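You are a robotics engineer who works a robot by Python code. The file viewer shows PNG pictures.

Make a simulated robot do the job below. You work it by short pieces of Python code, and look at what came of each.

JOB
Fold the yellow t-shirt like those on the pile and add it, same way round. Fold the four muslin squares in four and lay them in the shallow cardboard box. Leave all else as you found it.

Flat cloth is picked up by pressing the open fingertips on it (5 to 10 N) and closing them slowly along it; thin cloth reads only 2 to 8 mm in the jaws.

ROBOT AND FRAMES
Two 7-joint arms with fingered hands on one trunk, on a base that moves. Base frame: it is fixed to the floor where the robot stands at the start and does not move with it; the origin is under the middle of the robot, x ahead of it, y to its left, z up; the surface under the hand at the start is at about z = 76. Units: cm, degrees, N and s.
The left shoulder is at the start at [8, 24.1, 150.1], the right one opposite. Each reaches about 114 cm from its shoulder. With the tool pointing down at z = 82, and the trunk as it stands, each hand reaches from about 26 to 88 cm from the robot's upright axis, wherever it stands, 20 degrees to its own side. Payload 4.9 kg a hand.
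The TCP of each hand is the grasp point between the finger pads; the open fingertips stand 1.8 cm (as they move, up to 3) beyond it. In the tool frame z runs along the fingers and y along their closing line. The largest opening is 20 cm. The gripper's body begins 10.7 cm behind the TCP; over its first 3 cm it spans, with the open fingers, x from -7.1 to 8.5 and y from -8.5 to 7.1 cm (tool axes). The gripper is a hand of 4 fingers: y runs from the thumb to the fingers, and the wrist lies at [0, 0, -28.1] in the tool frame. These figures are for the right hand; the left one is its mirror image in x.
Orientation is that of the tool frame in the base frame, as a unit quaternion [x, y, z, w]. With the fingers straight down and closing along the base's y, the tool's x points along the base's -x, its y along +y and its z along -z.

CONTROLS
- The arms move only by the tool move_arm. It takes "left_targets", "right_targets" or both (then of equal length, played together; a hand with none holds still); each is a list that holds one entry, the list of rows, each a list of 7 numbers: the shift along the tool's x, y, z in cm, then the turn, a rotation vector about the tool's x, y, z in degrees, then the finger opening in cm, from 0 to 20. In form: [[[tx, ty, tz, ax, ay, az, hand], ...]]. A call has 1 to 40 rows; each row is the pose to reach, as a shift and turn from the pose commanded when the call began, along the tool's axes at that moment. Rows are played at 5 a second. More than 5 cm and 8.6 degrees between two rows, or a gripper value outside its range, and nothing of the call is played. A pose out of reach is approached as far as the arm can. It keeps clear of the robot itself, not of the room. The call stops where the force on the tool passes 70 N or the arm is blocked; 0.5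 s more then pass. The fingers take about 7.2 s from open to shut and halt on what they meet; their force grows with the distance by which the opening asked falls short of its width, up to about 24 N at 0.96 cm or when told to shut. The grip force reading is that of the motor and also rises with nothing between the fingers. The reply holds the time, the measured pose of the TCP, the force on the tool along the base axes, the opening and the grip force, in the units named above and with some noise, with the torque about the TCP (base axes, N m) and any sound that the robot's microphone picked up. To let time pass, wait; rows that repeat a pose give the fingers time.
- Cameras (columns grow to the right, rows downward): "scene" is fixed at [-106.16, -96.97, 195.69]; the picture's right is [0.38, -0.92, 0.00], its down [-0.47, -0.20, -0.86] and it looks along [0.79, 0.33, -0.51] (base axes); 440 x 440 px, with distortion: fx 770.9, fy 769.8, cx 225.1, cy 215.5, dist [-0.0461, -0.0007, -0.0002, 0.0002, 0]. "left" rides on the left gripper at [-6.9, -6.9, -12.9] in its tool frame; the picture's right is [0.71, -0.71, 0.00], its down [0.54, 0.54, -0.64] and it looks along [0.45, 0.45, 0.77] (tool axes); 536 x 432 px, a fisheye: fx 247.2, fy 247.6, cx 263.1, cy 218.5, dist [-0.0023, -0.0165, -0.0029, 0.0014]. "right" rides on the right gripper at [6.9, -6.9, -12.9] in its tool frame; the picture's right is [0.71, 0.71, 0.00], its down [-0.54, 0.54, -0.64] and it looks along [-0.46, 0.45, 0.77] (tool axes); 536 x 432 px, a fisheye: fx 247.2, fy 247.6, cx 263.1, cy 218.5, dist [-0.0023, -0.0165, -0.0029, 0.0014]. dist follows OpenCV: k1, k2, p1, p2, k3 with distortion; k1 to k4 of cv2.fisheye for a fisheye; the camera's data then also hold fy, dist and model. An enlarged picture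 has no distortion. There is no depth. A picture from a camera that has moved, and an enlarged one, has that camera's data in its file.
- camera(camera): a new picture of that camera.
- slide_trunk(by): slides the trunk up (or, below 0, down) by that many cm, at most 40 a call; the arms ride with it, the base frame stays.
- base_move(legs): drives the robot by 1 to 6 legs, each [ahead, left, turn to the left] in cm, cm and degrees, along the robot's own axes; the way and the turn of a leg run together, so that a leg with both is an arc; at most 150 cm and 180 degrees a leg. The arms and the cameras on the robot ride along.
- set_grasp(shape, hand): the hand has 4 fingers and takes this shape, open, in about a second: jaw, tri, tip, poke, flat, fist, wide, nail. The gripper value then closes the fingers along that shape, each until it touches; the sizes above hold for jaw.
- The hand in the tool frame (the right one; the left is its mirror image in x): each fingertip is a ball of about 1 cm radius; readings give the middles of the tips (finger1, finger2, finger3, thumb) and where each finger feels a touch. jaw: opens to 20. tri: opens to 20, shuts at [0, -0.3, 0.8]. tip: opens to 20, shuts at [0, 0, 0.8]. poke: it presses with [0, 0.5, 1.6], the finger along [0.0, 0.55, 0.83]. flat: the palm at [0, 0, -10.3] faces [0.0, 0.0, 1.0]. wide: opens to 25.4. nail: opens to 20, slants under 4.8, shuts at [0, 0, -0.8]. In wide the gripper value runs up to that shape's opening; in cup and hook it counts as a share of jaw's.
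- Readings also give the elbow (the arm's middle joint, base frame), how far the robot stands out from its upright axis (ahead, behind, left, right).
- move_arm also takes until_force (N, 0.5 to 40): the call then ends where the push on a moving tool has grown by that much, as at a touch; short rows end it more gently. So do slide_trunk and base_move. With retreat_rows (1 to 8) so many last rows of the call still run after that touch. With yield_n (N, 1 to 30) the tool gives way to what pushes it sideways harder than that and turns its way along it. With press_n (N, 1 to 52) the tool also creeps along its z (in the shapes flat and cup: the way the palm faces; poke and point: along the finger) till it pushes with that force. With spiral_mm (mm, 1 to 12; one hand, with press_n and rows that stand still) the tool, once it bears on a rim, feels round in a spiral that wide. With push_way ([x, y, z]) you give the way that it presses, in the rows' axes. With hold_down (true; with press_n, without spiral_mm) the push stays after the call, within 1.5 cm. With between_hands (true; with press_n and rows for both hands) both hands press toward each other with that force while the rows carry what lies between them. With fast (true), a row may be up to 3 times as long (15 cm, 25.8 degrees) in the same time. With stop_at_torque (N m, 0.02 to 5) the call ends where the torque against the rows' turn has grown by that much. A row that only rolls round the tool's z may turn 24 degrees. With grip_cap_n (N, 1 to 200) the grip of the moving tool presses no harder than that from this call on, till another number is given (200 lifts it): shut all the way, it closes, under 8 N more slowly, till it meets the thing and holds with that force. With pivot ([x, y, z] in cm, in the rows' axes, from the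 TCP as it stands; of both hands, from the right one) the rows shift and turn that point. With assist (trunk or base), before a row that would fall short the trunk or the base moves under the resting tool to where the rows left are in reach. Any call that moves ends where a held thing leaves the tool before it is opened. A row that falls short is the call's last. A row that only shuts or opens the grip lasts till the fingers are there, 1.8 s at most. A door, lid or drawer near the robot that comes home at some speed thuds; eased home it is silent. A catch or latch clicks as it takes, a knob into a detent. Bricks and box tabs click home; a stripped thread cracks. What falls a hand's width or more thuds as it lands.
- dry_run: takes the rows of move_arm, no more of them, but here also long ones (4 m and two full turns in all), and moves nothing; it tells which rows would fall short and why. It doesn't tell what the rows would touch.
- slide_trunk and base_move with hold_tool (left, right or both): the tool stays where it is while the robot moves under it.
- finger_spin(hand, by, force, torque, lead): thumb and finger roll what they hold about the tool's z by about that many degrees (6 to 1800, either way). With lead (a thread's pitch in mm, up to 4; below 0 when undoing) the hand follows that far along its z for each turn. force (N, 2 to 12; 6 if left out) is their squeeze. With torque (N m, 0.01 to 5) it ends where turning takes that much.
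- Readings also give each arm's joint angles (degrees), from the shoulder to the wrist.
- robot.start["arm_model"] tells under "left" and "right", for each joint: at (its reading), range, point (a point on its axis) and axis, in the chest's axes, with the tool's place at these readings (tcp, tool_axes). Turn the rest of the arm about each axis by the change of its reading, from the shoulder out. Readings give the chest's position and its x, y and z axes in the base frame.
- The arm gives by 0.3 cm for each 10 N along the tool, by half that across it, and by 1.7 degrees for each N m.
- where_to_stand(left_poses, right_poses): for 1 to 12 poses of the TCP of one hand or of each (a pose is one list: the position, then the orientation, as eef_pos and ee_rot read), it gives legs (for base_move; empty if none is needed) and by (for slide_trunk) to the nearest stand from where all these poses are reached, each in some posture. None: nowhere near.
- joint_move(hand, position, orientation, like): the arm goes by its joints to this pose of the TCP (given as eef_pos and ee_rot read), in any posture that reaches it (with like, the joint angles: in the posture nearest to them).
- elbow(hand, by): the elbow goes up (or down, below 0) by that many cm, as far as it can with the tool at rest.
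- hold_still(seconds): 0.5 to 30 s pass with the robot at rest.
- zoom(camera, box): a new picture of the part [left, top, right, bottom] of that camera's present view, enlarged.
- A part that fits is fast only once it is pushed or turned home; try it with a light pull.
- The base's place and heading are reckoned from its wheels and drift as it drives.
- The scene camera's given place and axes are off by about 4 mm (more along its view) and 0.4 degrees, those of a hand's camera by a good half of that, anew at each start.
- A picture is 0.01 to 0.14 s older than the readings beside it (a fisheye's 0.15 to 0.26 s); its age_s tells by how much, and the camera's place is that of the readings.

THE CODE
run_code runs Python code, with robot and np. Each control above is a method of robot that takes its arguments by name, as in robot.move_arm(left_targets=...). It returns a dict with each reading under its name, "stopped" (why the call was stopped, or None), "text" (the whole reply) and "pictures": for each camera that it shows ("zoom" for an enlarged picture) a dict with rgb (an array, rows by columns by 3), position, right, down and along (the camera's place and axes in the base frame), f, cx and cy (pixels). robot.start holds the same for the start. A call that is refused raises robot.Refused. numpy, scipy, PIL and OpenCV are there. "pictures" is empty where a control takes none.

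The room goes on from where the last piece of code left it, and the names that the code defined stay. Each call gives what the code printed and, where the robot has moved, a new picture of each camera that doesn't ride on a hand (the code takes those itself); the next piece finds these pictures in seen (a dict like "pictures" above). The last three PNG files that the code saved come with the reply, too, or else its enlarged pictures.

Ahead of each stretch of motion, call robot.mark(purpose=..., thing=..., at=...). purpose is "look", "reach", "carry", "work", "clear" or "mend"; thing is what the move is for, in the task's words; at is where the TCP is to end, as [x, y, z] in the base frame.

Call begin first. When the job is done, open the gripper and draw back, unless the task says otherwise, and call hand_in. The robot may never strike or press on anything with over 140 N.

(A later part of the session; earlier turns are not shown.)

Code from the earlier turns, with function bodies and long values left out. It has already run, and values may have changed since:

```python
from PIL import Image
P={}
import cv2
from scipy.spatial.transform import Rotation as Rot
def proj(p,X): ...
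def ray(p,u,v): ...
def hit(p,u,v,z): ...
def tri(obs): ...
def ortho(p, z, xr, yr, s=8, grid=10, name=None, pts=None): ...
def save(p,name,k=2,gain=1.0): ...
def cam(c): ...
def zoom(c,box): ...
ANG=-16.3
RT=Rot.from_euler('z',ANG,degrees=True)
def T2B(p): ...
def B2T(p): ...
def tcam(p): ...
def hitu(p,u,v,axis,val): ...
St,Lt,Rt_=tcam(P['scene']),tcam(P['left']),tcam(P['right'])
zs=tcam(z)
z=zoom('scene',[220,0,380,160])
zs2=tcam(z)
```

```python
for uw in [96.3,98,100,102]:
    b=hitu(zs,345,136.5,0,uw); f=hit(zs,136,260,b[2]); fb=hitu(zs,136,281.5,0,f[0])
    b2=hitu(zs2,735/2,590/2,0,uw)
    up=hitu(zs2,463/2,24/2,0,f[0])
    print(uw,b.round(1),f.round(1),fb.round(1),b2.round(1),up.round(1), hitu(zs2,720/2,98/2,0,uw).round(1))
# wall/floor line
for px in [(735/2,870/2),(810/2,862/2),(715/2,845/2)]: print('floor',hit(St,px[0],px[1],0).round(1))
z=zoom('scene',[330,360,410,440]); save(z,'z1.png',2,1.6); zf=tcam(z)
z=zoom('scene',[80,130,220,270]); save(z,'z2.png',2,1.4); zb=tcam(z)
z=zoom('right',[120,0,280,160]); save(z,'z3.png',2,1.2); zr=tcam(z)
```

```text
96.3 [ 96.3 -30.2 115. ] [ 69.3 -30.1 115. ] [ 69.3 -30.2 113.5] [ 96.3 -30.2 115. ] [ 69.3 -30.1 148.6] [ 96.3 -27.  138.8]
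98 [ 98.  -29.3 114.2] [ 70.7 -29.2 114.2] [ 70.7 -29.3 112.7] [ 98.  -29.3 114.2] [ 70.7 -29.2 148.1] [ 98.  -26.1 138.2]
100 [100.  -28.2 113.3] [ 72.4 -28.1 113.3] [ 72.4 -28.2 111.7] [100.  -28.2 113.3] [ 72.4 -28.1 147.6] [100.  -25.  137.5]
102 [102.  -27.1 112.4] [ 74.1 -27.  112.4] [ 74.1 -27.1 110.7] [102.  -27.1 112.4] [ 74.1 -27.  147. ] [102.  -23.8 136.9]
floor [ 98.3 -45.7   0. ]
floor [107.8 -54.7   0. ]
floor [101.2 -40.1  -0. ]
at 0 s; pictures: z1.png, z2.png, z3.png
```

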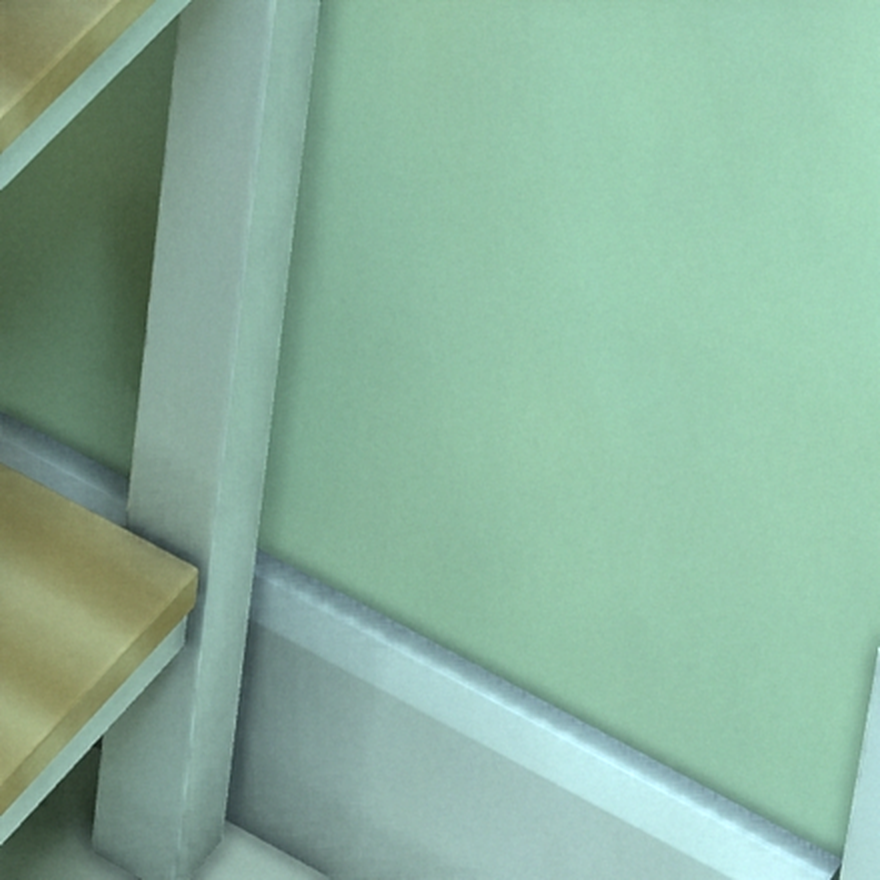

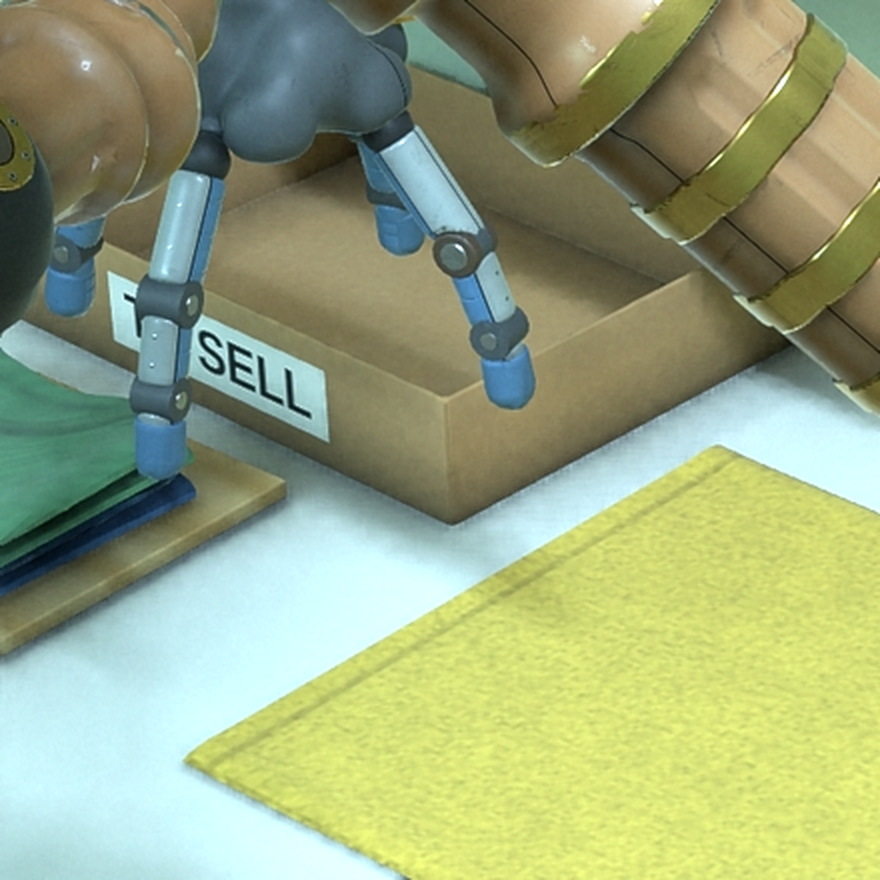

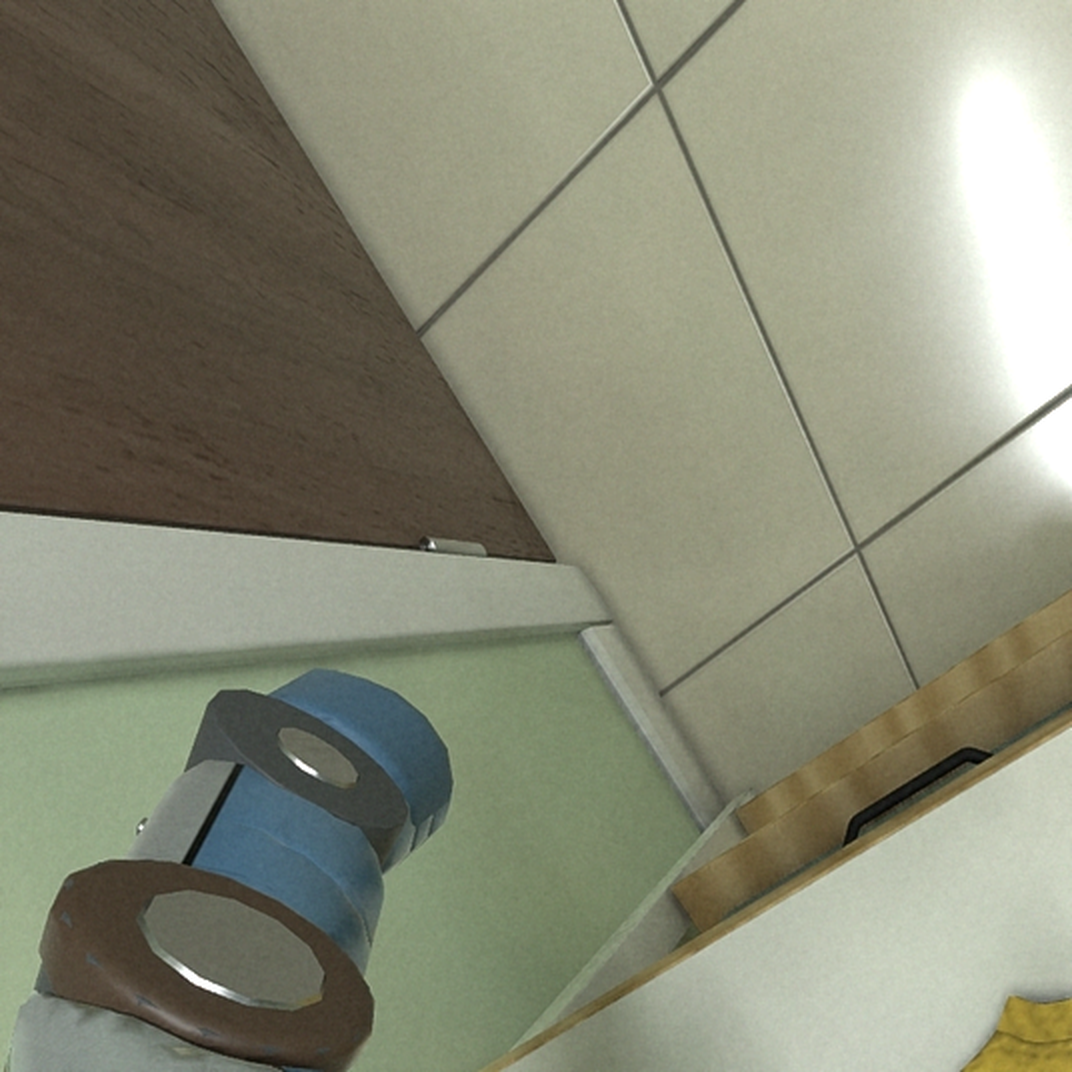

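```python
print('skirting bottom',hit(zf,228/2,820/2,0).round(1),hit(zf,330/2,878/2,0).round(1), hit(zr,660/2,694/2,0).round(1),hit(zr,612/2,626/2,0).round(1))
print('skirting top',tri([(zf,838/2,862/2),(zr,581/2,632/2)]))
b=hit(zb,453/2,524/2,76); print('box bottom',b.round(1),'top',hitu(zb,446/2,396/2,0,b[0]).round(1))
zt=hitu(zb,446/2,396/2,0,b[0])[2]
print('box rim', hit(zb,700/2,268/2,zt).round(1),hit(zb,412/2,66/2,zt).round(1),hit(zb,490/2,95/2,zt).round(1),'floor', hit(zb,350/2,158/2,76.3).round(1), hit(zb,650/2,275/2,76.3).round(1),hit(zb,225/2,208/2,76.3).round(1))
print('left cam rim',hit(Lt,37,194,zt).round(1),hit(Lt,166,57,zt).round(1))
zl=tcam(zoom('left',[110,90,280,300])); zs1=tcam(zoom('scene',[35,175,115,255]))
print(zl['rgb'].shape)
print('green near right corner',tri([(zl,810/2,825/2),(zs1,248/2,600/2)]))
print('blue far right corner',tri([(zl,441/2,344/2),(zs1,836/2,370/2)]))
print('green lower far right corner',tri([(zl,424/2,370/2),(zs1,833/2,305/2)]))
print('board',tri([(zl,884/2,778/2),(zs1,230/2,772/2)]))
ortho(zs1,80,(30,75),(20,65),16,5,'o1.png'); ortho(Lt,80,(30,75),(20,65),16,5,'o2.png')
```

```text
skirting bottom [ 94.8 -41.2   0. ] [ 94.7 -44.8  -0. ] [ 94.8 -52.8   0. ] [ 95.4 -59.7   0. ]
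skirting top (array([ 95.79, -59.82,   9.83]), [0.27, 0.27])
box bottom [68.7 20.4 76. ] top [68.7 20.4 83.1]
box rim [86.2 19.5 83.1] [94.3 47.1 83.1] [94.3 41.4 83.1] floor [93.7 51.9 76.3] [93.7 29.7 76.3] [85.1 52.9 76.3]
left cam rim [69.6 52.  83.1] [68.8 20.9 83.1]
(536, 536, 3)
green near right corner (array([40.39, 30.41, 80.11]), [0.1, 0.1])
blue far right corner (array([61.3 , 30.52, 77.36]), [0.05, 0.05])
green lower far right corner (array([61.22, 30.24, 79.55]), [0.01, 0.01])
board (array([37.95, 28.62, 76.57]), [0.13, 0.13])
at 0 s; pictures: o1.png, o2.png
```

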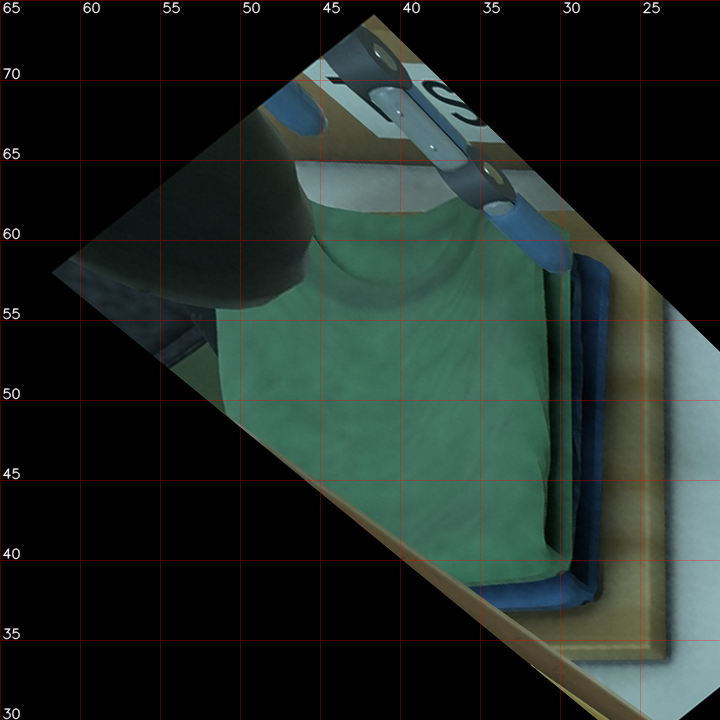

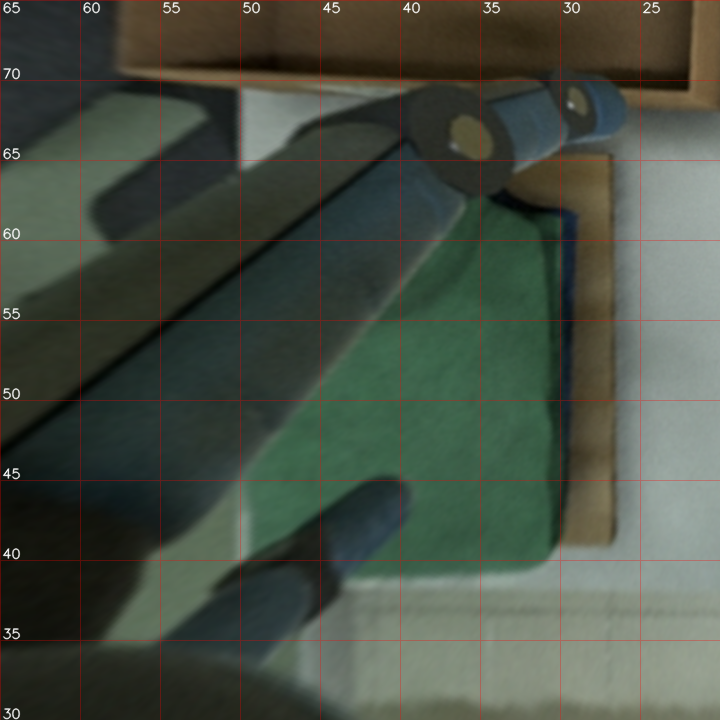

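```python
AM=robot.start['arm_model']
ST=dict(robot.start)
def upd(r):
    for k,v in r.items():
        if k not in('pictures',): ST[k]=v
    return r
D=Rot.from_quat([0,1,0,0])
def ori(yaw=0,tilt=0,az=0):
    # table frame; fingers lean toward azimuth az by tilt; yaw about vertical first
    ax=np.array([np.sin(np.radians(az)),-np.cos(np.radians(az)),0])
    return Rot.from_rotvec(ax*np.radians(tilt))*Rot.from_euler('z',yaw,degrees=True)*D
def pose(h):
    return B2T(ST[h+'_eef_pos']),RT.inv()*Rot.from_quat(ST[h+'_ee_rot'])
def chest():
    return B2T(ST['chest position']),RT.inv().as_matrix()@np.array(ST['chest axes']).T
def fk(h,q,ch=None):
    m=AM[h];R=np.eye(3);t=np.zeros(3);pts=[];axs=[]
    for i in range(7):
        p=np.array(m['point'][i]);a=np.array(m['axis'][i]);a=a/np.linalg.norm(a)
        pts.append(R@p+t);axs.append(R@a)
        Ri=Rot.from_rotvec(a*np.radians(q[i]-m['at'][i])).as_matrix()
        t=R@(p-Ri@p)+t;R=R@Ri
    tcp=R@np.array(m['tcp'])+t;Rt=R@np.array(m['tool_axes']).T
    c,C=ch if ch is not None else chest()
    return c+C@tcp,Rot.from_matrix(C@Rt),np.array(pts)@C.T+c,np.array(axs)@C.T
def ik(h,p,R,q0,ch=None,it=40):
    q=np.array(q0,float);rg=np.array(AM[h]['range'])
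    for _ in range(it):
        x,Rx,pts,axs=fk(h,q,ch)
        e=np.r_[p-x,30*(R*Rx.inv()).as_rotvec()]
        if np.linalg.norm(e)<0.02:break
        J=np.r_[np.cross(axs,x-pts).T,30*axs.T]
        dq=np.degrees(J.T@np.linalg.solve(J@J.T+1.0*np.eye(6),e))
        dq*=min(1,10/np.abs(dq).max());q=np.clip(q+dq,rg[:,0]+1,rg[:,1]-1)
    return q,np.linalg.norm(e)
BOXES={'shelf':([69.3,-30.2,113.4],[96.3,70,115]),'upshelf':([69.3,-30.2,148.4],[96.3,70,151]),'wall':([96.3,-200,0],[110,200,250]),
 'boxF':([68.7,20.4,76],[69.6,52.4,83.1]),'boxR':([68.7,19.6,76],[94.5,20.9,83.1]),'boxL':([68.7,51.6,76],[94.5,52.6,83.1]),'boxB':([93.7,20.4,76],[94.5,52.4,83.1]),
 'pile':([39,30,76],[63.5,50.5,81]),'table':([32.7,-42,70],[96.3,56,76])}
def dbox(p,b):
    lo,hi=np.array(b[0]),np.array(b[1]);d=np.maximum(lo-p,p-hi)
    return np.linalg.norm(np.maximum(d,0),axis=-1)+np.minimum(d.max(-1),0)
def hand_spheres(h,p,R,op=4,shape='jaw'):
    sx=1 if h=='right' else -1
    L=[([0,0,-28.1],4.2),([0,0,-24],4),([0,0,-20],3.8),([0,0,-16],5),([6.9*sx,-6.9,-13.5],2.2),([5*sx,-5,-15.5],2)]
    for k,d in enumerate([(1,0),(0,1),(-1,0),(0,-1)]):
        d=np.array(d,float);rt=1+op/2;zt=0.8;rk=4.2+op*0.22
        if shape=='tip' and k in(0,2): rt,zt,rk=14.6,-2,10
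        for rr,zz,s in[(4.5,-13,2.6),(4.7,-10.5,1.6),((4.7+rk)/2,-8,1.3),(rk,-5.2,1.4),((rk+rt)/2+.3,(zt-5.2)/2,1.2),(rt,zt,1.0)]:
            L.append(([d[0]*rr,d[1]*rr,zz],s))
    return p+R.apply([l[0] for l in L]),np.array([l[1] for l in L])
def arm_spheres(h,q,ch=None):
    x,R,pts,_=fk(h,q,ch);w=x+R.apply([0,0,-28.1]);s,e=pts[1],pts[3]
    C=[s+(e-s)*t for t in np.linspace(0,1,9)]+[e+(w-e)*t for t in np.linspace(0.1,1,10)]
    return np.array(C),np.r_[np.full(8,6.2),6.5,np.linspace(5.5,4.0,10)]
for h in['left','right']:
    x,R,pts,_=fk(h,ST[h+'_joint angles']);print(h,x.round(1),pose(h)[0].round(1),pts[3].round(1),B2T(ST[h+'_elbow']).round(1))
for h,p in[('left',[48,13,78]),('right',[39,-21,78])]:
    for yaw in[-180,-135,-90,-45,0,45,90,135,180]:
        q=ST[h+'_joint angles']
        for y in np.linspace(16,yaw,10): q,e=ik(h,np.array(p,float),ori(y),q)
        print(h,yaw,q.round(0),round(e,2),fk(h,q)[2][3].round(0))
```

```text
left [55.7 17.9 93.7] [56.1 17.7 93.4] [ 19.3  -2.  119.6] [ 19.2  -2.  119.6]
right [ 71.4 -38.   93.4] [ 71.8 -38.3  93. ] [ 31.3 -48.6 119.1] [ 31.3 -48.6 119.1]
left -180 [-87.   8.  62.  92.  -7. -96. -82.] 0.0 [  7.  19. 106.]
left -135 [-93.  10.  70.  92.  -9. -95. -39.] 0.01 [  7.  18. 106.]
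left -90 [-99.  14.  81.  92. -14. -94.   0.] 0.0 [  7.  14. 107.]
left -45 [-100.   24.   93.   92.  -24.  -91.   35.] 0.0 [  7.   8. 109.]
left 0 [-97.  35. 102.  92. -35. -85.  70.] 0.0 [  9.   1. 113.]
left 45 [-93.  46. 110.  92. -44. -78. 106.] 0.01 [ 12.  -4. 118.]
left 90 [-87.  55. 117.  92. -51. -69. 143.] 0.0 [ 16.  -7. 123.]
left 135 [-70.  76. 138.  92. -68. -45. 171.] 0.09 [ 28.  -7. 136.]
left 180 [-56.  87. 146.  91. -86. -27. 171.] 25.31 [ 37.  -1. 144.]
right -180 [ 106.   51. -144.  120.   28.  -76.  149.] 0.01 [ 17. -54. 119.]
right -135 [ 106.   51. -144.  120.   28.  -76.  104.] 0.01 [ 17. -54. 119.]
right -90 [ 106.   51. -144.  120.   28.  -76.   59.] 0.02 [ 17. -54. 119.]
right -45 [ 106.   51. -144.  120.   28.  -76.   14.] 0.02 [ 17. -54. 119.]
right 0 [ 106.   51. -144.  120.   28.  -76.  -31.] 0.01 [ 17. -54. 119.]
right 45 [  95.   57. -145.  120.   31.  -71.  -66.] 0.01 [ 24. -56. 123.]
right 90 [  87.   62. -146.  120.   32.  -66. -103.] 0.68 [ 29. -56. 126.]
right 135 [  86.   63. -146.  120.   32.  -65. -147.] 1.0 [ 30. -56. 126.]
right 180 [  70.   72. -146.  120.   33.  -55. -171.] 8.09 [ 41. -53. 133.]
at 0 s; pictures: none, as the robot has not moved
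```

```python
from scipy.interpolate import PchipInterpolator, CubicSpline
from scipy.spatial.transform import Slerp
OP={'left':20.,'right':20.}
SH={'left':'jaw','right':'jaw'}
def clear_of(C,r,skip=()):
    best=(99,None)
    for k,b in BOXES.items():
        if k in skip: continue
        d=(dbox(C,b)-r).min()
        if d<best[0]:best=(round(float(d),1),k)
    return best
def build(way,step=3.2,rstep=6.5,nmin=3,ease=True,grip_rate=0.56):
    # way: {hand:[(pos,Rot,open),...]} -> {hand:[(pos,Rot,open)...]} dense rows
    hs=list(way);K=len(way[hs[0]]);W={}
    for h in hs:
        p0,R0=pose(h);w=[(p0,R0,OP[h])]
        for (p,R,o) in way[h]:
            w.append((np.array(p,float) if p is not None else w[-1][0],R if R is not None else w[-1][1],o if o is not None else w[-1][2]))
        W[h]=w
    seg=[]
    for i in range(K):
        seg.append(max(max(np.linalg.norm(W[h][i+1][0]-W[h][i][0])/step,np.degrees((W[h][i+1][1]*W[h][i][1].inv()).magnitude())/rstep,abs(W[h][i+1][2]-W[h][i][2])/grip_rate,0.3) for h in hs))
    t=np.r_[0,np.cumsum(seg)];n=max(nmin,int(np.ceil(t[-1]))+(2 if ease else 0))
    while True:
        w=np.ones(n)
        if ease and n>=4: w[0]=0.5;w[-1]=0.35;w[-2]=0.75
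        s=np.minimum(np.cumsum(w)/w.sum()*t[-1],t[-1]);out={};ok=True
        for h in hs:
            Pp=PchipInterpolator(t,np.array([a[0] for a in W[h]]))(s)
            Rr=Slerp(t,Rot.concatenate([a[1] for a in W[h]]))(s);oo=np.interp(s,t,[a[2] for a in W[h]])
            out[h]=[(Pp[i],Rr[i],float(oo[i])) for i in range(n)]
            a=[W[h][0]]+out[h]
            for i in range(n):
                if np.linalg.norm(a[i+1][0]-a[i][0])>4.7 or np.degrees((a[i+1][1]*a[i][1].inv()).magnitude())>8.0: ok=False
        if ok:return out
        n+=1
def rows_of(h,lst):
    p0,R0=pose(h)
    return [[*map(float,R0.inv().apply(p-p0)),*map(float,np.degrees((R0.inv()*R).as_rotvec())),float(np.clip(o,0,20))] for p,R,o in lst]
def check(dn,skip=('table',),verbose=True):
    n=len(next(iter(dn.values())));q={h:ST[h+'_joint angles'] for h in OP};res={h:[(99,None,0),(99,None,0),0] for h in dn};hh=(99,0)
    for i in range(n):
        S={}
        for h in OP:
            p,R,o=dn[h][i] if h in dn else (*pose(h),OP[h])
            q[h],e=ik(h,p,R,q[h]);C,r=hand_spheres(h,p,R,o,SH[h]);A,ra=arm_spheres(h,q[h]);S[h]=(np.r_[C,A],np.r_[r,ra])
            if h in dn:
                c=clear_of(C,r,skip);a=clear_of(A,ra)
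                if c[0]<res[h][0][0]:res[h][0]=(*c,i)
                if a[0]<res[h][1][0]:res[h][1]=(*a,i)
                res[h][2]=max(res[h][2],round(e,1))
        d=(np.linalg.norm(S['left'][0][:,None]-S['right'][0][None],axis=2)-S['left'][1][:,None]-S['right'][1][None]).min()
        if d<hh[0]:hh=(round(float(d),1),i)
    if verbose:
        for h in dn: print(' check',h,'hand',res[h][0],'arm',res[h][1],'ikerr',res[h][2],'q',np.round(q[h]))
        print(' rows',n,'hand-hand',hh)
    return res,hh
def dry(dn):
    kw={h+'_targets':[rows_of(h,dn[h][:40])] for h in dn}
    return robot.dry_run(**kw)['text']
def show(hs=('left','right')):
    for h in hs:
        p,R=pose(h);z=R.apply([0,0,1]);y=R.apply([0,1,0])
        print(f" {h}: p{p.round(2)} z{z.round(2)} y{y.round(2)} open {ST[h+'_opening']} grip {ST[h+'_finger_force']} F{B2T(ST[h+'_ft_force']).round(1)} elbow{B2T(ST[h+'_elbow']).round(0)} q{np.round(ST[h+'_joint angles']).astype(int)}")
    print(' t',ST['time'],'stopped',ST['stopped'])
def play(dn,**kw):
    n=len(next(iter(dn.values())));k=int(np.ceil(n/40));m=int(np.ceil(n/k))
    for i in range(0,n,m):
        r=upd(robot.move_arm(**{h+'_targets':[rows_of(h,dn[h][i:i+m])] for h in dn},**kw))
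        for h in dn: OP[h]=dn[h][min(i+m,n)-1][2]
        if r['stopped']:break
    return r
def mark(purpose,thing,at): robot.mark(purpose=purpose,thing=thing,at=[float(x) for x in T2B(at)])
def jmove(h,p,R,like):
    return upd(robot.joint_move(hand=h,position=[float(x) for x in T2B(p)],orientation=[float(x) for x in (RT*R).as_quat()],like=[float(x) for x in like]))
pL=np.array([48.9,13.1,91]);q0=np.array(ST['left_joint angles'])
for seed in [[-95,-25,70,100,25,-95,-50],[-100,-35,65,100,35,-95,-80],[-80,-30,50,100,35,-95,-80]]:
    q,e=ik('left',pL,ori(-135),seed);print(q.round(0),e,fk('left',q)[2][3].round(0))
    print([ (fk('left',q0+(q-q0)*t)[0].round(0).tolist()) for t in np.linspace(0,1,6)])
```

```text
[-106.  -15.   90.  113.   17. -112.  -11.] 25.930336840170337 [  5.  37. 107.]
[[56.0, 18.0, 94.0], [52.0, 20.0, 89.0], [49.0, 24.0, 87.0], [47.0, 27.0, 86.0], [45.0, 31.0, 88.0], [45.0, 34.0, 91.0]]
[-106.  -15.   90.  113.   17. -112.  -11.] 25.93020846501054 [  5.  37. 107.]
[[56.0, 18.0, 94.0], [52.0, 20.0, 89.0], [49.0, 24.0, 87.0], [47.0, 27.0, 86.0], [45.0, 31.0, 88.0], [45.0, 34.0, 91.0]]
[ -83.   14.   60.  106.  -13. -112.  -43.] 3.864586422328624e-05 [  9.  15. 107.]
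[[56.0, 18.0, 94.0], [56.0, 18.0, 94.0], [56.0, 17.0, 94.0], [55.0, 16.0, 94.0], [52.0, 15.0, 92.0], [49.0, 13.0, 91.0]]
at 0 s; pictures: none, as the robot has not moved
```

```python
from scipy.optimize import least_squares
def ik2(h,p,R,q0,ch=None,elb=None,wq=0.01,we=0.03):
    rg=np.array(AM[h]['range']);q0=np.clip(np.array(q0,float),rg[:,0]+1.1,rg[:,1]-1.1);ch=ch or chest()
    def f(q):
        x,Rx,pts,_=fk(h,q,ch)
        r=np.r_[p-x,30*(R*Rx.inv()).as_rotvec(),wq*(q-q0)]
        if elb is not None: r=np.r_[r,we*(pts[3]-elb)]
        return r
    s=least_squares(f,q0,bounds=(rg[:,0]+1,rg[:,1]-1),max_nfev=60)
    return s.x,float(np.linalg.norm(s.fun[:6]))
rng=np.random.default_rng(0)
def postures(h,p,R,n=30,ch=None):
    rg=np.array(AM[h]['range']);out=[]
    for _ in range(n):
        q,e=ik2(h,np.array(p,float),R,rng.uniform(rg[:,0],rg[:,1])*0.9,ch,wq=0.001)
        if e<0.1: out.append((q,fk(h,q,ch)[2][3]))
    out.sort(key=lambda a:a[1][1])
    for q,e in out: print(q.round(0),e.round(0))
postures('left',pL,ori(-135),40)
```

```text
[-77.  83. 127. 106. -71. -58. -98.] [ 25. -12. 142.]
[ 92. -65. -68. 106. 121.  78.  92.] [ 17. -11. 130.]
[ 92. -65. -68. 106. 121.  78.  92.] [ 17. -11. 130.]
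[ 92. -65. -68. 106. 121.  78.  92.] [ 17. -11. 130.]
[ 92. -65. -68. 106. 121.  78.  92.] [ 17. -11. 130.]
[ 92. -65. -68. 106. -59. -78. -88.] [ 17. -11. 130.]
[-75.  86. 129. 106. 107.  54.  81.] [ 27. -11. 144.]
[ -75.   87.  130.  106.  -73.  -53. -100.] [ 27. -11. 145.]
[-89.  63. 110. 106. 122.  80.  94.] [ 16. -11. 128.]
[-65.  96. 141. 106. 100.  39.  76.] [ 32.  -7. 152.]
[-64.  97. 143. 106. 100.  38.  75.] [ 33.  -6. 152.]
[ -61.   99.  146.  106.  -82.  -34. -106.] [ 34.  -5. 154.]
[ -96.   35.   91.  106.  -36. -102.  -66.] [ 10.   1. 114.]
[  84.  -30.  -94.  106.  -31. -106.  -61.] [  9.   4. 111.]
[ -47.    8.   18.  106.   -3. -114.  -33.] [ 10.  21. 106.]
[ -30.    8.   -1.  106.    0. -114.  -30.] [ 11.  23. 106.]
[  32.   21.  -77.  106. -158.  110.  171.] [ 15.  35. 109.]
[   1.   98. -145.  106.   81.  -36.   44.] [ 44.  37. 153.]
[  11.   89. -133.  106. -105.   49. -140.] [ 42.  43. 147.]
[  13.   87. -130.  106. -107.   53. -142.] [ 41.  45. 145.]
[  31.   53. -104.  106.   51.  -89.   18.] [ 28.  49. 122.]
[  31.   54. -105.  106.   52.  -88.   19.] [ 28.  49. 123.]
[  30.   57. -106.  106. -126.   86. -159.] [ 29.  49. 125.]
[  29.   61. -109.  106.   56.  -82.   24.] [ 31.  50. 127.]
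at 0 s; pictures: none, as the robot has not moved
```

```python
def jcheck(h,q1,n=15):
    q0=np.array(ST[h+'_joint angles'])
    for t in np.linspace(0,1,n):
        q=q0+(q1-q0)*t;x,R,pts,_=fk(h,q);C,r=hand_spheres(h,x,R,OP[h],SH[h]);A,ra=arm_spheres(h,q)
        print(x.round(0),R.apply([0,0,1]).round(2),'elbow',pts[3].round(0),clear_of(C,r),clear_of(A,ra))
pL=np.array([48.9,13.1,90])
qL,e=ik2('left',pL,ori(-135),[31,45,-100,106,45,-95,15],elb=np.array([22,46,116]));print(qL.round(0),e)
jcheck('left',qL,11)
```

```text
[ 34.  43. -98. 105.  43. -96.  11.] 0.0016860715814331197
[56. 18. 94.] [ 0. -0. -1.] elbow [ 19.  -2. 120.] (5.8, 'shelf') (11.3, 'shelf')
[ 68.  20. 106.] [ 0.29 -0.   -0.96] elbow [ 25.   1. 120.] (-1.2, 'shelf') (14.6, 'upshelf')
[ 76.  20. 118.] [ 0.51  0.   -0.86] elbow [ 29.   6. 121.] (0.4, 'shelf') (6.2, 'upshelf')
[ 80.  20. 128.] [ 0.67 -0.   -0.75] elbow [ 32.  10. 121.] (1.5, 'upshelf') (3.5, 'upshelf')
[ 82.  17. 134.] [ 0.75 -0.02 -0.66] elbow [ 34.  16. 122.] (-1.6, 'upshelf') (4.4, 'upshelf')
[ 82.  13. 136.] [ 0.78 -0.06 -0.63] elbow [ 35.  21. 121.] (-2.8, 'upshelf') (5.3, 'upshelf')
[ 81.  10. 133.] [ 0.74 -0.09 -0.66] elbow [ 35.  27. 121.] (0.2, 'upshelf') (5.6, 'upshelf')
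[ 77.   8. 125.] [ 0.65 -0.11 -0.75] elbow [ 34.  32. 120.] (0.6, 'shelf') (6.9, 'upshelf')
[ 71.   8. 113.] [ 0.5  -0.09 -0.86] elbow [ 31.  37. 119.] (-1.3, 'shelf') (12.3, 'upshelf')
[ 62.  10. 101.] [ 0.28 -0.05 -0.96] elbow [ 28.  42. 118.] (4.0, 'shelf') (16.1, 'shelf')
[49. 13. 90.] [ 0. -0. -1.] elbow [ 23.  46. 117.] (11.3, 'pile') (16.6, 'shelf')
at 0 s; pictures: none, as the robot has not moved
```

```python
def sbox(xr,yr,z=76,pad=4):
    c=np.array([[x,y,zz] for x in xr for y in yr for zz in np.atleast_1d(z)]);uv=proj(St,c)
    lo,hi=uv.min(0)-pad,uv.max(0)+pad;m=(lo+hi)/2;s=min(440,(hi-lo).max())/2
    m=np.clip(m,s,440-s)
    return [int(m[0]-s),int(m[1]-s),int(m[0]+s),int(m[1]+s)]
def mosaic(xr,yr,z=76.2,s=14,n=2,grid=5,name='m.png',gain=1.25,pts=None):
    # top view from several enlarged scene pictures
    b=sbox(xr,yr,z);w=(b[2]-b[0])/n;acc=None
    xs=np.arange(xr[1],xr[0],-1/s);ys=np.arange(yr[1],yr[0],-1/s);Y,X=np.meshgrid(ys,xs)
    G=np.stack([X.ravel(),Y.ravel(),np.full(X.size,z)],1);out=np.zeros((*X.shape,3),np.uint8)
    for i in range(n):
        for j in range(n):
            bb=[max(0,int(b[0]+i*w-3)),max(0,int(b[1]+j*w-3)),min(440,int(b[0]+(i+1)*w+3)),min(440,int(b[1]+(j+1)*w+3))]
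            p=tcam(zoom('scene',bb));uv=proj(p,G).astype(np.float32);H,Wd=p['rgb'].shape[:2]
            m=((uv[:,0]>1)&(uv[:,0]<Wd-2)&(uv[:,1]>1)&(uv[:,1]<H-2)).reshape(X.shape)
            im=cv2.remap(np.ascontiguousarray(p['rgb']),uv[:,0].reshape(X.shape),uv[:,1].reshape(X.shape),cv2.INTER_CUBIC);out[m]=im[m]
    out=np.clip(out*gain,0,255).astype(np.uint8);raw=out.copy()
    im=gridify(out,xr,yr,s,grid,pts)
    if name: Image.fromarray(im).save(name)
    return raw
def gridify(im,xr,yr,s,grid,pts=None):
    im=im.copy();ov=im.copy()
    X=range(int(np.ceil(xr[0]/grid)*grid),int(xr[1])+1,grid);Yv=range(int(np.ceil(yr[0]/grid)*grid),int(yr[1])+1,grid)
    for x in X: r=int(round((xr[1]-x)*s));cv2.line(ov,(0,r),(im.shape[1],r),(255,0,0),1)
    for y in Yv: c=int(round((yr[1]-y)*s));cv2.line(ov,(c,0),(c,im.shape[0]),(255,0,0),1)
    im=cv2.addWeighted(im,0.75,ov,0.25,0)
    for x in X: cv2.putText(im,str(x),(2,int(round((xr[1]-x)*s))-2),0,0.45,(200,0,0),1,cv2.LINE_AA)
    for y in Yv: cv2.putText(im,str(y),(int(round((yr[1]-y)*s))+2,12),0,0.45,(200,0,0),1,cv2.LINE_AA)
    if pts is not None:
        for q in pts: cv2.circle(im,(int((yr[1]-q[1])*s),int((xr[1]-q[0])*s)),4,(255,0,255),1)
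    return im
raw=mosaic((30,95),(-42,22),76.2,15,3)
```

```text
at 0 s; pictures: m.png
```

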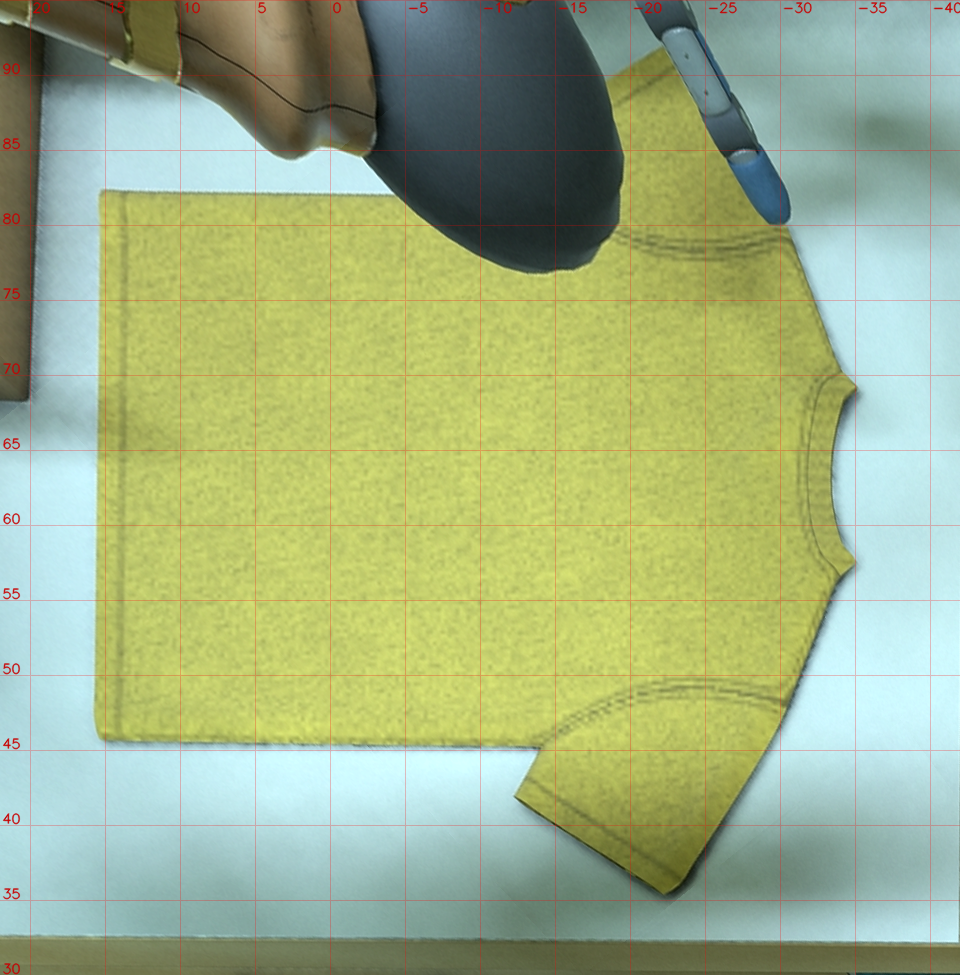

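```python
mark('reach','yellow t-shirt',[39,-20,81])
r=upd(robot.set_grasp(shape='tip',hand='right'));SH['right']='tip'
print(r['right_fingertips'],r['right_opening'])
dn=build({'left':[([50,12.5,89],ori(-80),11),([48.6,13,81.5],ori(-135),4.2)],'right':[([48,-25,87],ori(-5),11),([38.8,-20,81.5],ori(-15),4.2)]})
check(dn);print(dry(dn))
```

```text
[[13.99, -0.08, -0.85], [-0.01, 10.85, 0.82], [-14.09, 0.0, -0.8], [-0.03, -11.0, 0.78]] 19.98
 check left hand (6.1, 'shelf', 0) arm (10.9, 'shelf', 0) ikerr 0 q [ -91.   11.   69.   96.  -11. -100.  -41.]
 check right hand (2.0, 'shelf', 3) arm (3.7, 'shelf', 3) ikerr 0.1 q [ 106.   52. -143.  125.   29.  -81.  -15.]
 rows 31 hand-hand (20.6, 19)
every row is in reach
left fingertips at the last pose, as now bent (base frame): [[40.6, -6.3, 80.7], [55.5, -10.7, 80.8], [59.9, 4.2, 80.7], [45.0, 8.6, 80.7]]
right fingertips at the last pose, as now bent (base frame): [[19.5, -22.6, 82.4], [37.2, -20.6, 80.8], [43.6, -37.3, 82.4], [25.9, -39.3, 80.8]]
at 1 s; pictures: scene
```

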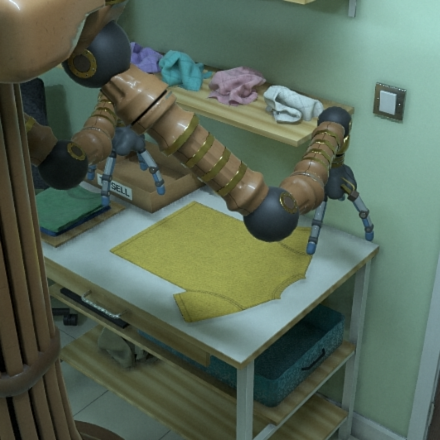

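```python
dn=build({'left':[([53,15,91],ori(-35),15.5),([50,13,87],ori(-90),9.5),([48.6,13,81.5],ori(-135),4.2)],'right':[([58,-36,90],ori(8),15.5),([44,-25,86],ori(-6),9.5),([38.8,-20,81.5],ori(-15),4.2)]})
res,hh=check(dn)
r=play(dn);show();print(r['left_fingertips'],r['right_fingertips'])
Lp,Rp=tcam(cam('left')),tcam(cam('right'))
save(Lp,'l.png');save(Rp,'r.png')
a=ortho(Lp,76.2,(38,60),(2,24),22,2);b=ortho(Rp,76.2,(28,50),(-31,-9),22,2)
Image.fromarray(np.hstack([a,b])).save('o.png')
```

```text
check left hand (6.1, 'shelf', 0) arm (10.8, 'shelf', 0) ikerr 0 q [ -90.   11.   69.   96.  -11. -100.  -41.]
 check right hand (4.1, 'shelf', 1) arm (5.6, 'shelf', 2) ikerr 0.6 q [ 106.   52. -143.  125.   29.  -81.  -15.]
 rows 31 hand-hand (20.8, 30)
 left: p[48.54 13.12 81.52] z[ 0.  0. -1.] y[ 0.71 -0.7   0.  ] open 4.23 grip 0.1 F[-1.4  0.4  0.6] elbow[  7.  18. 106.] q[ -90   10   68   96   -9 -100  -40]
 right: p[ 38.68 -19.86  81.56] z[ 0.   -0.01 -1.  ] y[ 0.26  0.97 -0.01] open 4.17 grip 0.1 F[ 0.8 -1.3  1.5] elbow[ 26. -56. 125.] q[  92   60 -144  125   31  -74   -1]
 t 8.3 stopped None
[[-2.98, 0.1, 0.82], [-0.02, 2.95, 0.81], [2.95, -0.03, 0.82], [0.03, -3.09, 0.76]] [[14.47, -0.01, -1.15], [0.06, 3.02, 0.72], [-14.51, 0.01, -1.27], [0.0, -3.13, 0.76]]
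at 8 s; pictures: scene, l.png, r.png, o.png
```

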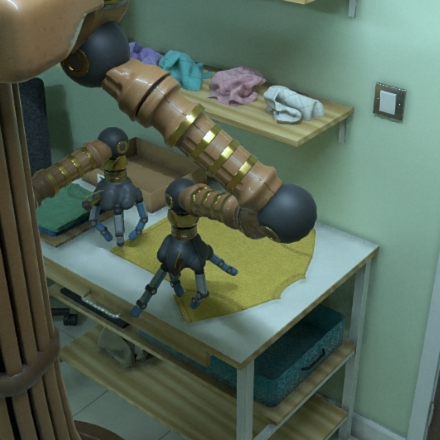

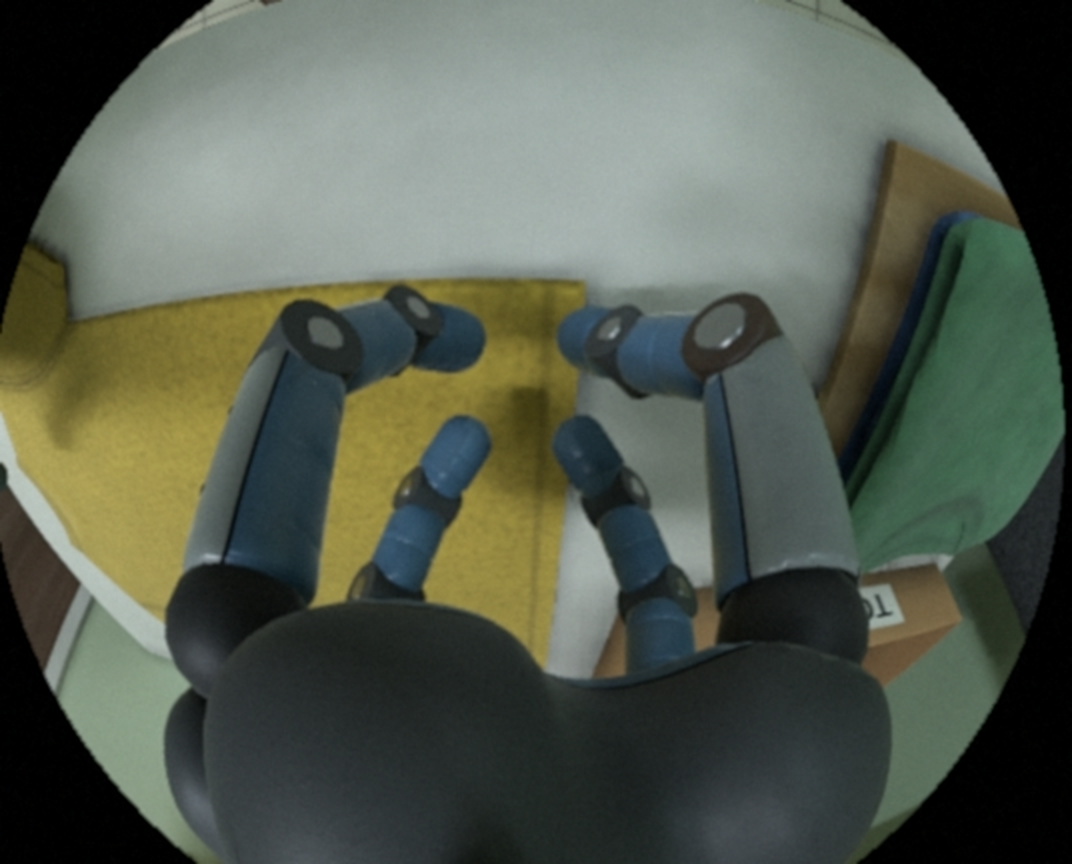

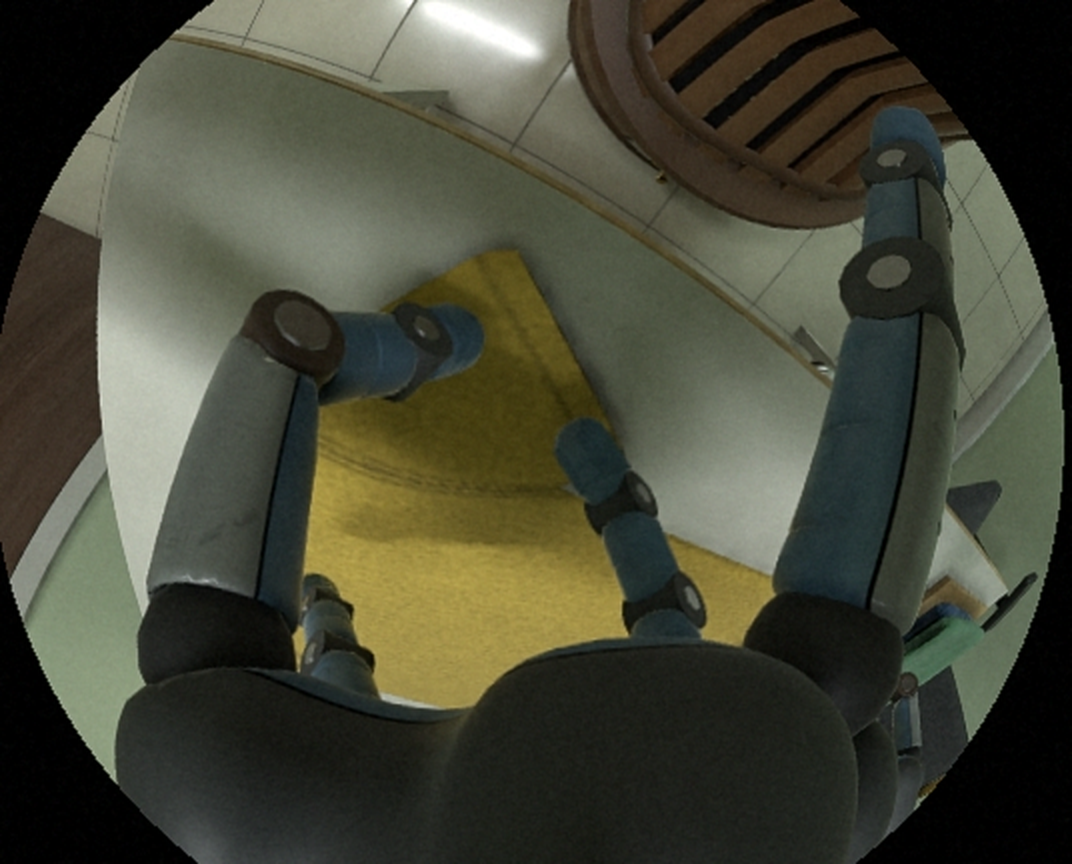

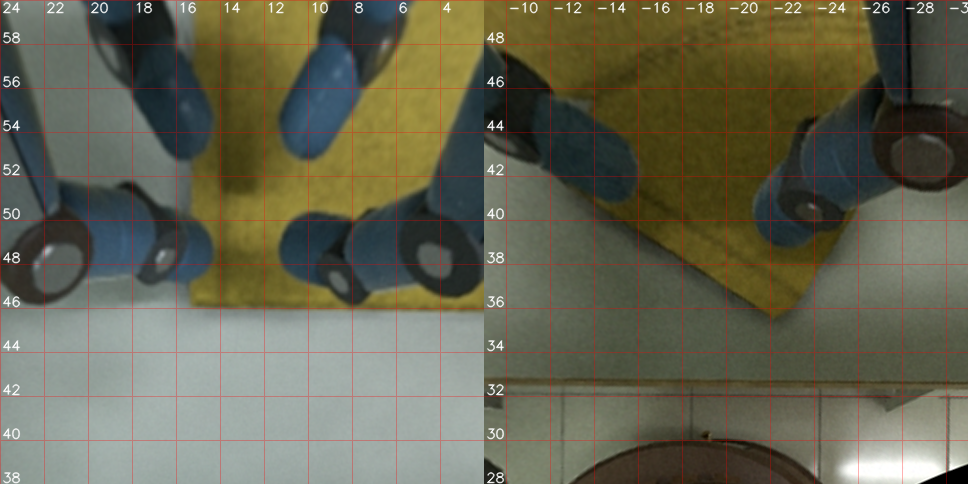

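```python
dn=build({'left':[([48.8,12.7,78.5],None,None)],'right':[([38.8,-19.7,78.5],None,None)]},step=1.5)
r=play(dn);show()
def hold_rows(op): return [[0,0,0,0,0,0,float(o)] for o in op]
r=upd(robot.move_arm(left_targets=[hold_rows([4.2]*4)],right_targets=[hold_rows([4.2]*4)],press_n=7));show();print(r['text'])
```

```text
left: p[48.79 12.7  78.53] z[-0. -0. -1.] y[ 0.71 -0.7  -0.  ] open 4.23 grip 0.0 F[-1.   0.   0.1] elbow[  7.  17. 106.] q[-90  11  69  92 -10 -96 -40]
 right: p[ 38.89 -19.68  78.52] z[ 0.   -0.01 -1.  ] y[ 0.26  0.97 -0.01] open 4.17 grip 0.1 F[-0.6 -1.7  1.9] elbow[ 26. -55. 123.] q[  92   58 -145  121   30  -72   -1]
 t 9.7 stopped None
 left: p[48.8  12.66 78.07] z[ 0. -0. -1.] y[ 0.71 -0.7   0.  ] open 4.26 grip 0.1 F[-1.7  1.6  5.8] elbow[  7.  17. 106.] q[-90  10  68  92 -10 -95 -40]
 right: p[ 38.84 -19.63  78.18] z[ 0.   -0.01 -1.  ] y[ 0.26  0.97 -0.01] open 4.17 grip 0.0 F[ 0.2 -0.6  1.4] elbow[ 26. -55. 123.] q[  92   58 -145  120   30  -71   -2]
 t 11.0 stopped None
time: 11.0
left_eef_pos: [50.39, -1.55, 78.07]
left_ee_rot: [0.968, 0.25, 0.001, 0.001]
left_ft_force: [-1.2, 2.0, 5.8]
left_mean force: [-1.21, 1.27, 3.28]
left_wrist_torque: [-0.34, -0.5, 0.09]
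left_opening: 4.26
left_finger_force: 0.1
left_shape: jaw
left_fingertips: [[-2.98, 0.1, 0.82], [-0.02, 2.95, 0.81], [2.95, -0.03, 0.82], [0.03, -3.09, 0.76]]
left_joint angles: [-90.5, 10.4, 68.5, 91.6, -9.7, -95.2, -39.6]
left_elbow: [11.8, 14.5, 106.4]
right_eef_pos: [31.77, -29.74, 78.18]
right_ee_rot: [0.269, 0.963, -0.003, 0.0]
right_ft_force: [0.0, -0.6, 1.4]
right_mean force: [0.05, -1.02, 1.14]
right_wrist_torque: [-0.05, -0.14, 0.22]
right_opening: 4.17
right_finger_force: 0.0
right_shape: tip
right_fingertips: [[14.47, -0.01, -1.15], [0.06, 3.02, 0.72], [-14.62, 0.0, -1.28], [0.0, -3.13, 0.76]]
right_joint angles: [91.6, 57.6, -145.4, 120.5, 30.1, -71.2, -1.5]
right_elbow: [9.3, -60.1, 123.3]
left joints allow a turn about the tool's z of: [130.0, -270.0]
right joints allow a turn about the tool's z of: [180.0, -170.0]
trunk travel left (down, up): [-51.9, 32.1]
robot x, y, heading: [0.24, 0.08, -0.1]
stands out: [58.0, 30.0, 32.0, 69.0]
chest position: [0.29, -0.29, 150.1]
chest axes: [[1.0, -0.0001, -0.0019], [0.0001, 1.0, 0.002], [0.0019, -0.002, 1.0]]
at 11 s; pictures: scene
```

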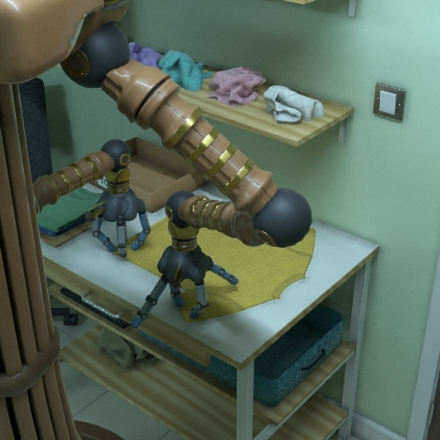

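```python
ops=[4.2]*5+list(np.linspace(3.8,0,11))+[0]*2
r=upd(robot.move_arm(left_targets=[hold_rows(ops)],right_targets=[hold_rows(ops)],press_n=7));OP['left']=OP['right']=0;show();print(r['text'])
def handzoom(h,name=None,box=[188,115,338,265],gain=1.3):
    z=zoom(h,box)
    if name: save(z,name,1.5,gain)
    return tcam(z)
def szoom(c,half=12,name=None,gain=1.3,k=2):
    uv=proj(St,[c])[0];d=np.dot(np.array(c)-St['position'],St['along']);s=max(25,half*770/d)
    uv=np.clip(uv,s,440-s);z=zoom('scene',[int(uv[0]-s),int(uv[1]-s),int(uv[0]+s),int(uv[1]+s)])
    if name: save(z,name,k,gain)
    return tcam(z)
def sheet(ps,name,gain=1.3,size=536,cols=2):
    ims=[np.array(Image.fromarray(np.clip(p['rgb']*gain,0,255).astype(np.uint8)).resize((size,size),Image.LANCZOS)) for p in ps]
    while len(ims)%cols: ims.append(np.zeros_like(ims[0]))
    Image.fromarray(np.vstack([np.hstack(ims[i:i+cols]) for i in range(0,len(ims),cols)])).save(name)
sheet([handzoom('left'),handzoom('right'),szoom(pose('left')[0],8),szoom(pose('right')[0],8)],'s.png')
```

```text
left: p[48.78 12.65 77.66] z[ 0.  0. -1.] y[ 0.71 -0.7   0.  ] open 2.19 grip 23.8 F[-2.1 -0.2  6.7] elbow[  7.  17. 106.] q[-90  10  68  91 -10 -95 -40]
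 right: p[ 38.84 -19.69  77.59] z[ 0.01 -0.   -1.  ] y[ 0.26  0.97 -0.  ] open 1.83 grip 24.1 F[-0.1 -1.3  7.3] elbow[ 26. -55. 123.] q[  92   58 -146  120   30  -70   -2]
 t 17.8 stopped None
time: 17.8
left_eef_pos: [50.37, -1.55, 77.66]
left_ee_rot: [0.968, 0.25, 0.0, 0.0]
left_ft_force: [-2.1, 0.4, 6.7]
left_mean force: [-1.92, 0.49, 6.42]
left_wrist_torque: [0.06, -0.52, 0.1]
left_opening: 2.19
left_finger_force: 23.8
left_shape: jaw
left_fingertips: [[-1.35, 0.05, 0.47], [0.01, 1.28, 0.34], [1.34, 0.07, 0.3], [0.03, -1.2, 0.39]]
left_joint angles: [-90.1, 10.4, 68.2, 91.0, -9.7, -94.7, -39.6]
left_elbow: [11.8, 14.5, 106.4]
right_eef_pos: [31.75, -29.8, 77.59]
right_ee_rot: [0.269, 0.963, -0.001, 0.003]
right_ft_force: [-0.5, -1.2, 7.3]
right_mean force: [-0.12, -0.32, 5.82]
right_wrist_torque: [-0.18, -0.49, 0.12]
right_opening: 1.83
right_finger_force: 24.1
right_shape: tip
right_fingertips: [[11.56, 0.0, 0.61], [-0.01, 0.84, 0.21], [-11.82, -0.02, 0.44], [-0.03, -1.02, 0.32]]
right_joint angles: [91.6, 57.5, -145.8, 119.7, 29.8, -70.2, -1.5]
right_elbow: [9.3, -60.0, 123.2]
left joints allow a turn about the tool's z of: [130.0, -270.0]
right joints allow a turn about the tool's z of: [180.0, -170.0]
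trunk travel left (down, up): [-51.9, 32.1]
robot x, y, heading: [0.24, 0.08, -0.1]
stands out: [57.0, 30.0, 32.0, 69.0]
chest position: [0.26, -0.27, 150.1]
chest axes: [[1.0, -0.0001, -0.0017], [0.0001, 1.0, 0.0018], [0.0017, -0.0018, 1.0]]
at 18 s; pictures: scene, s.png
```

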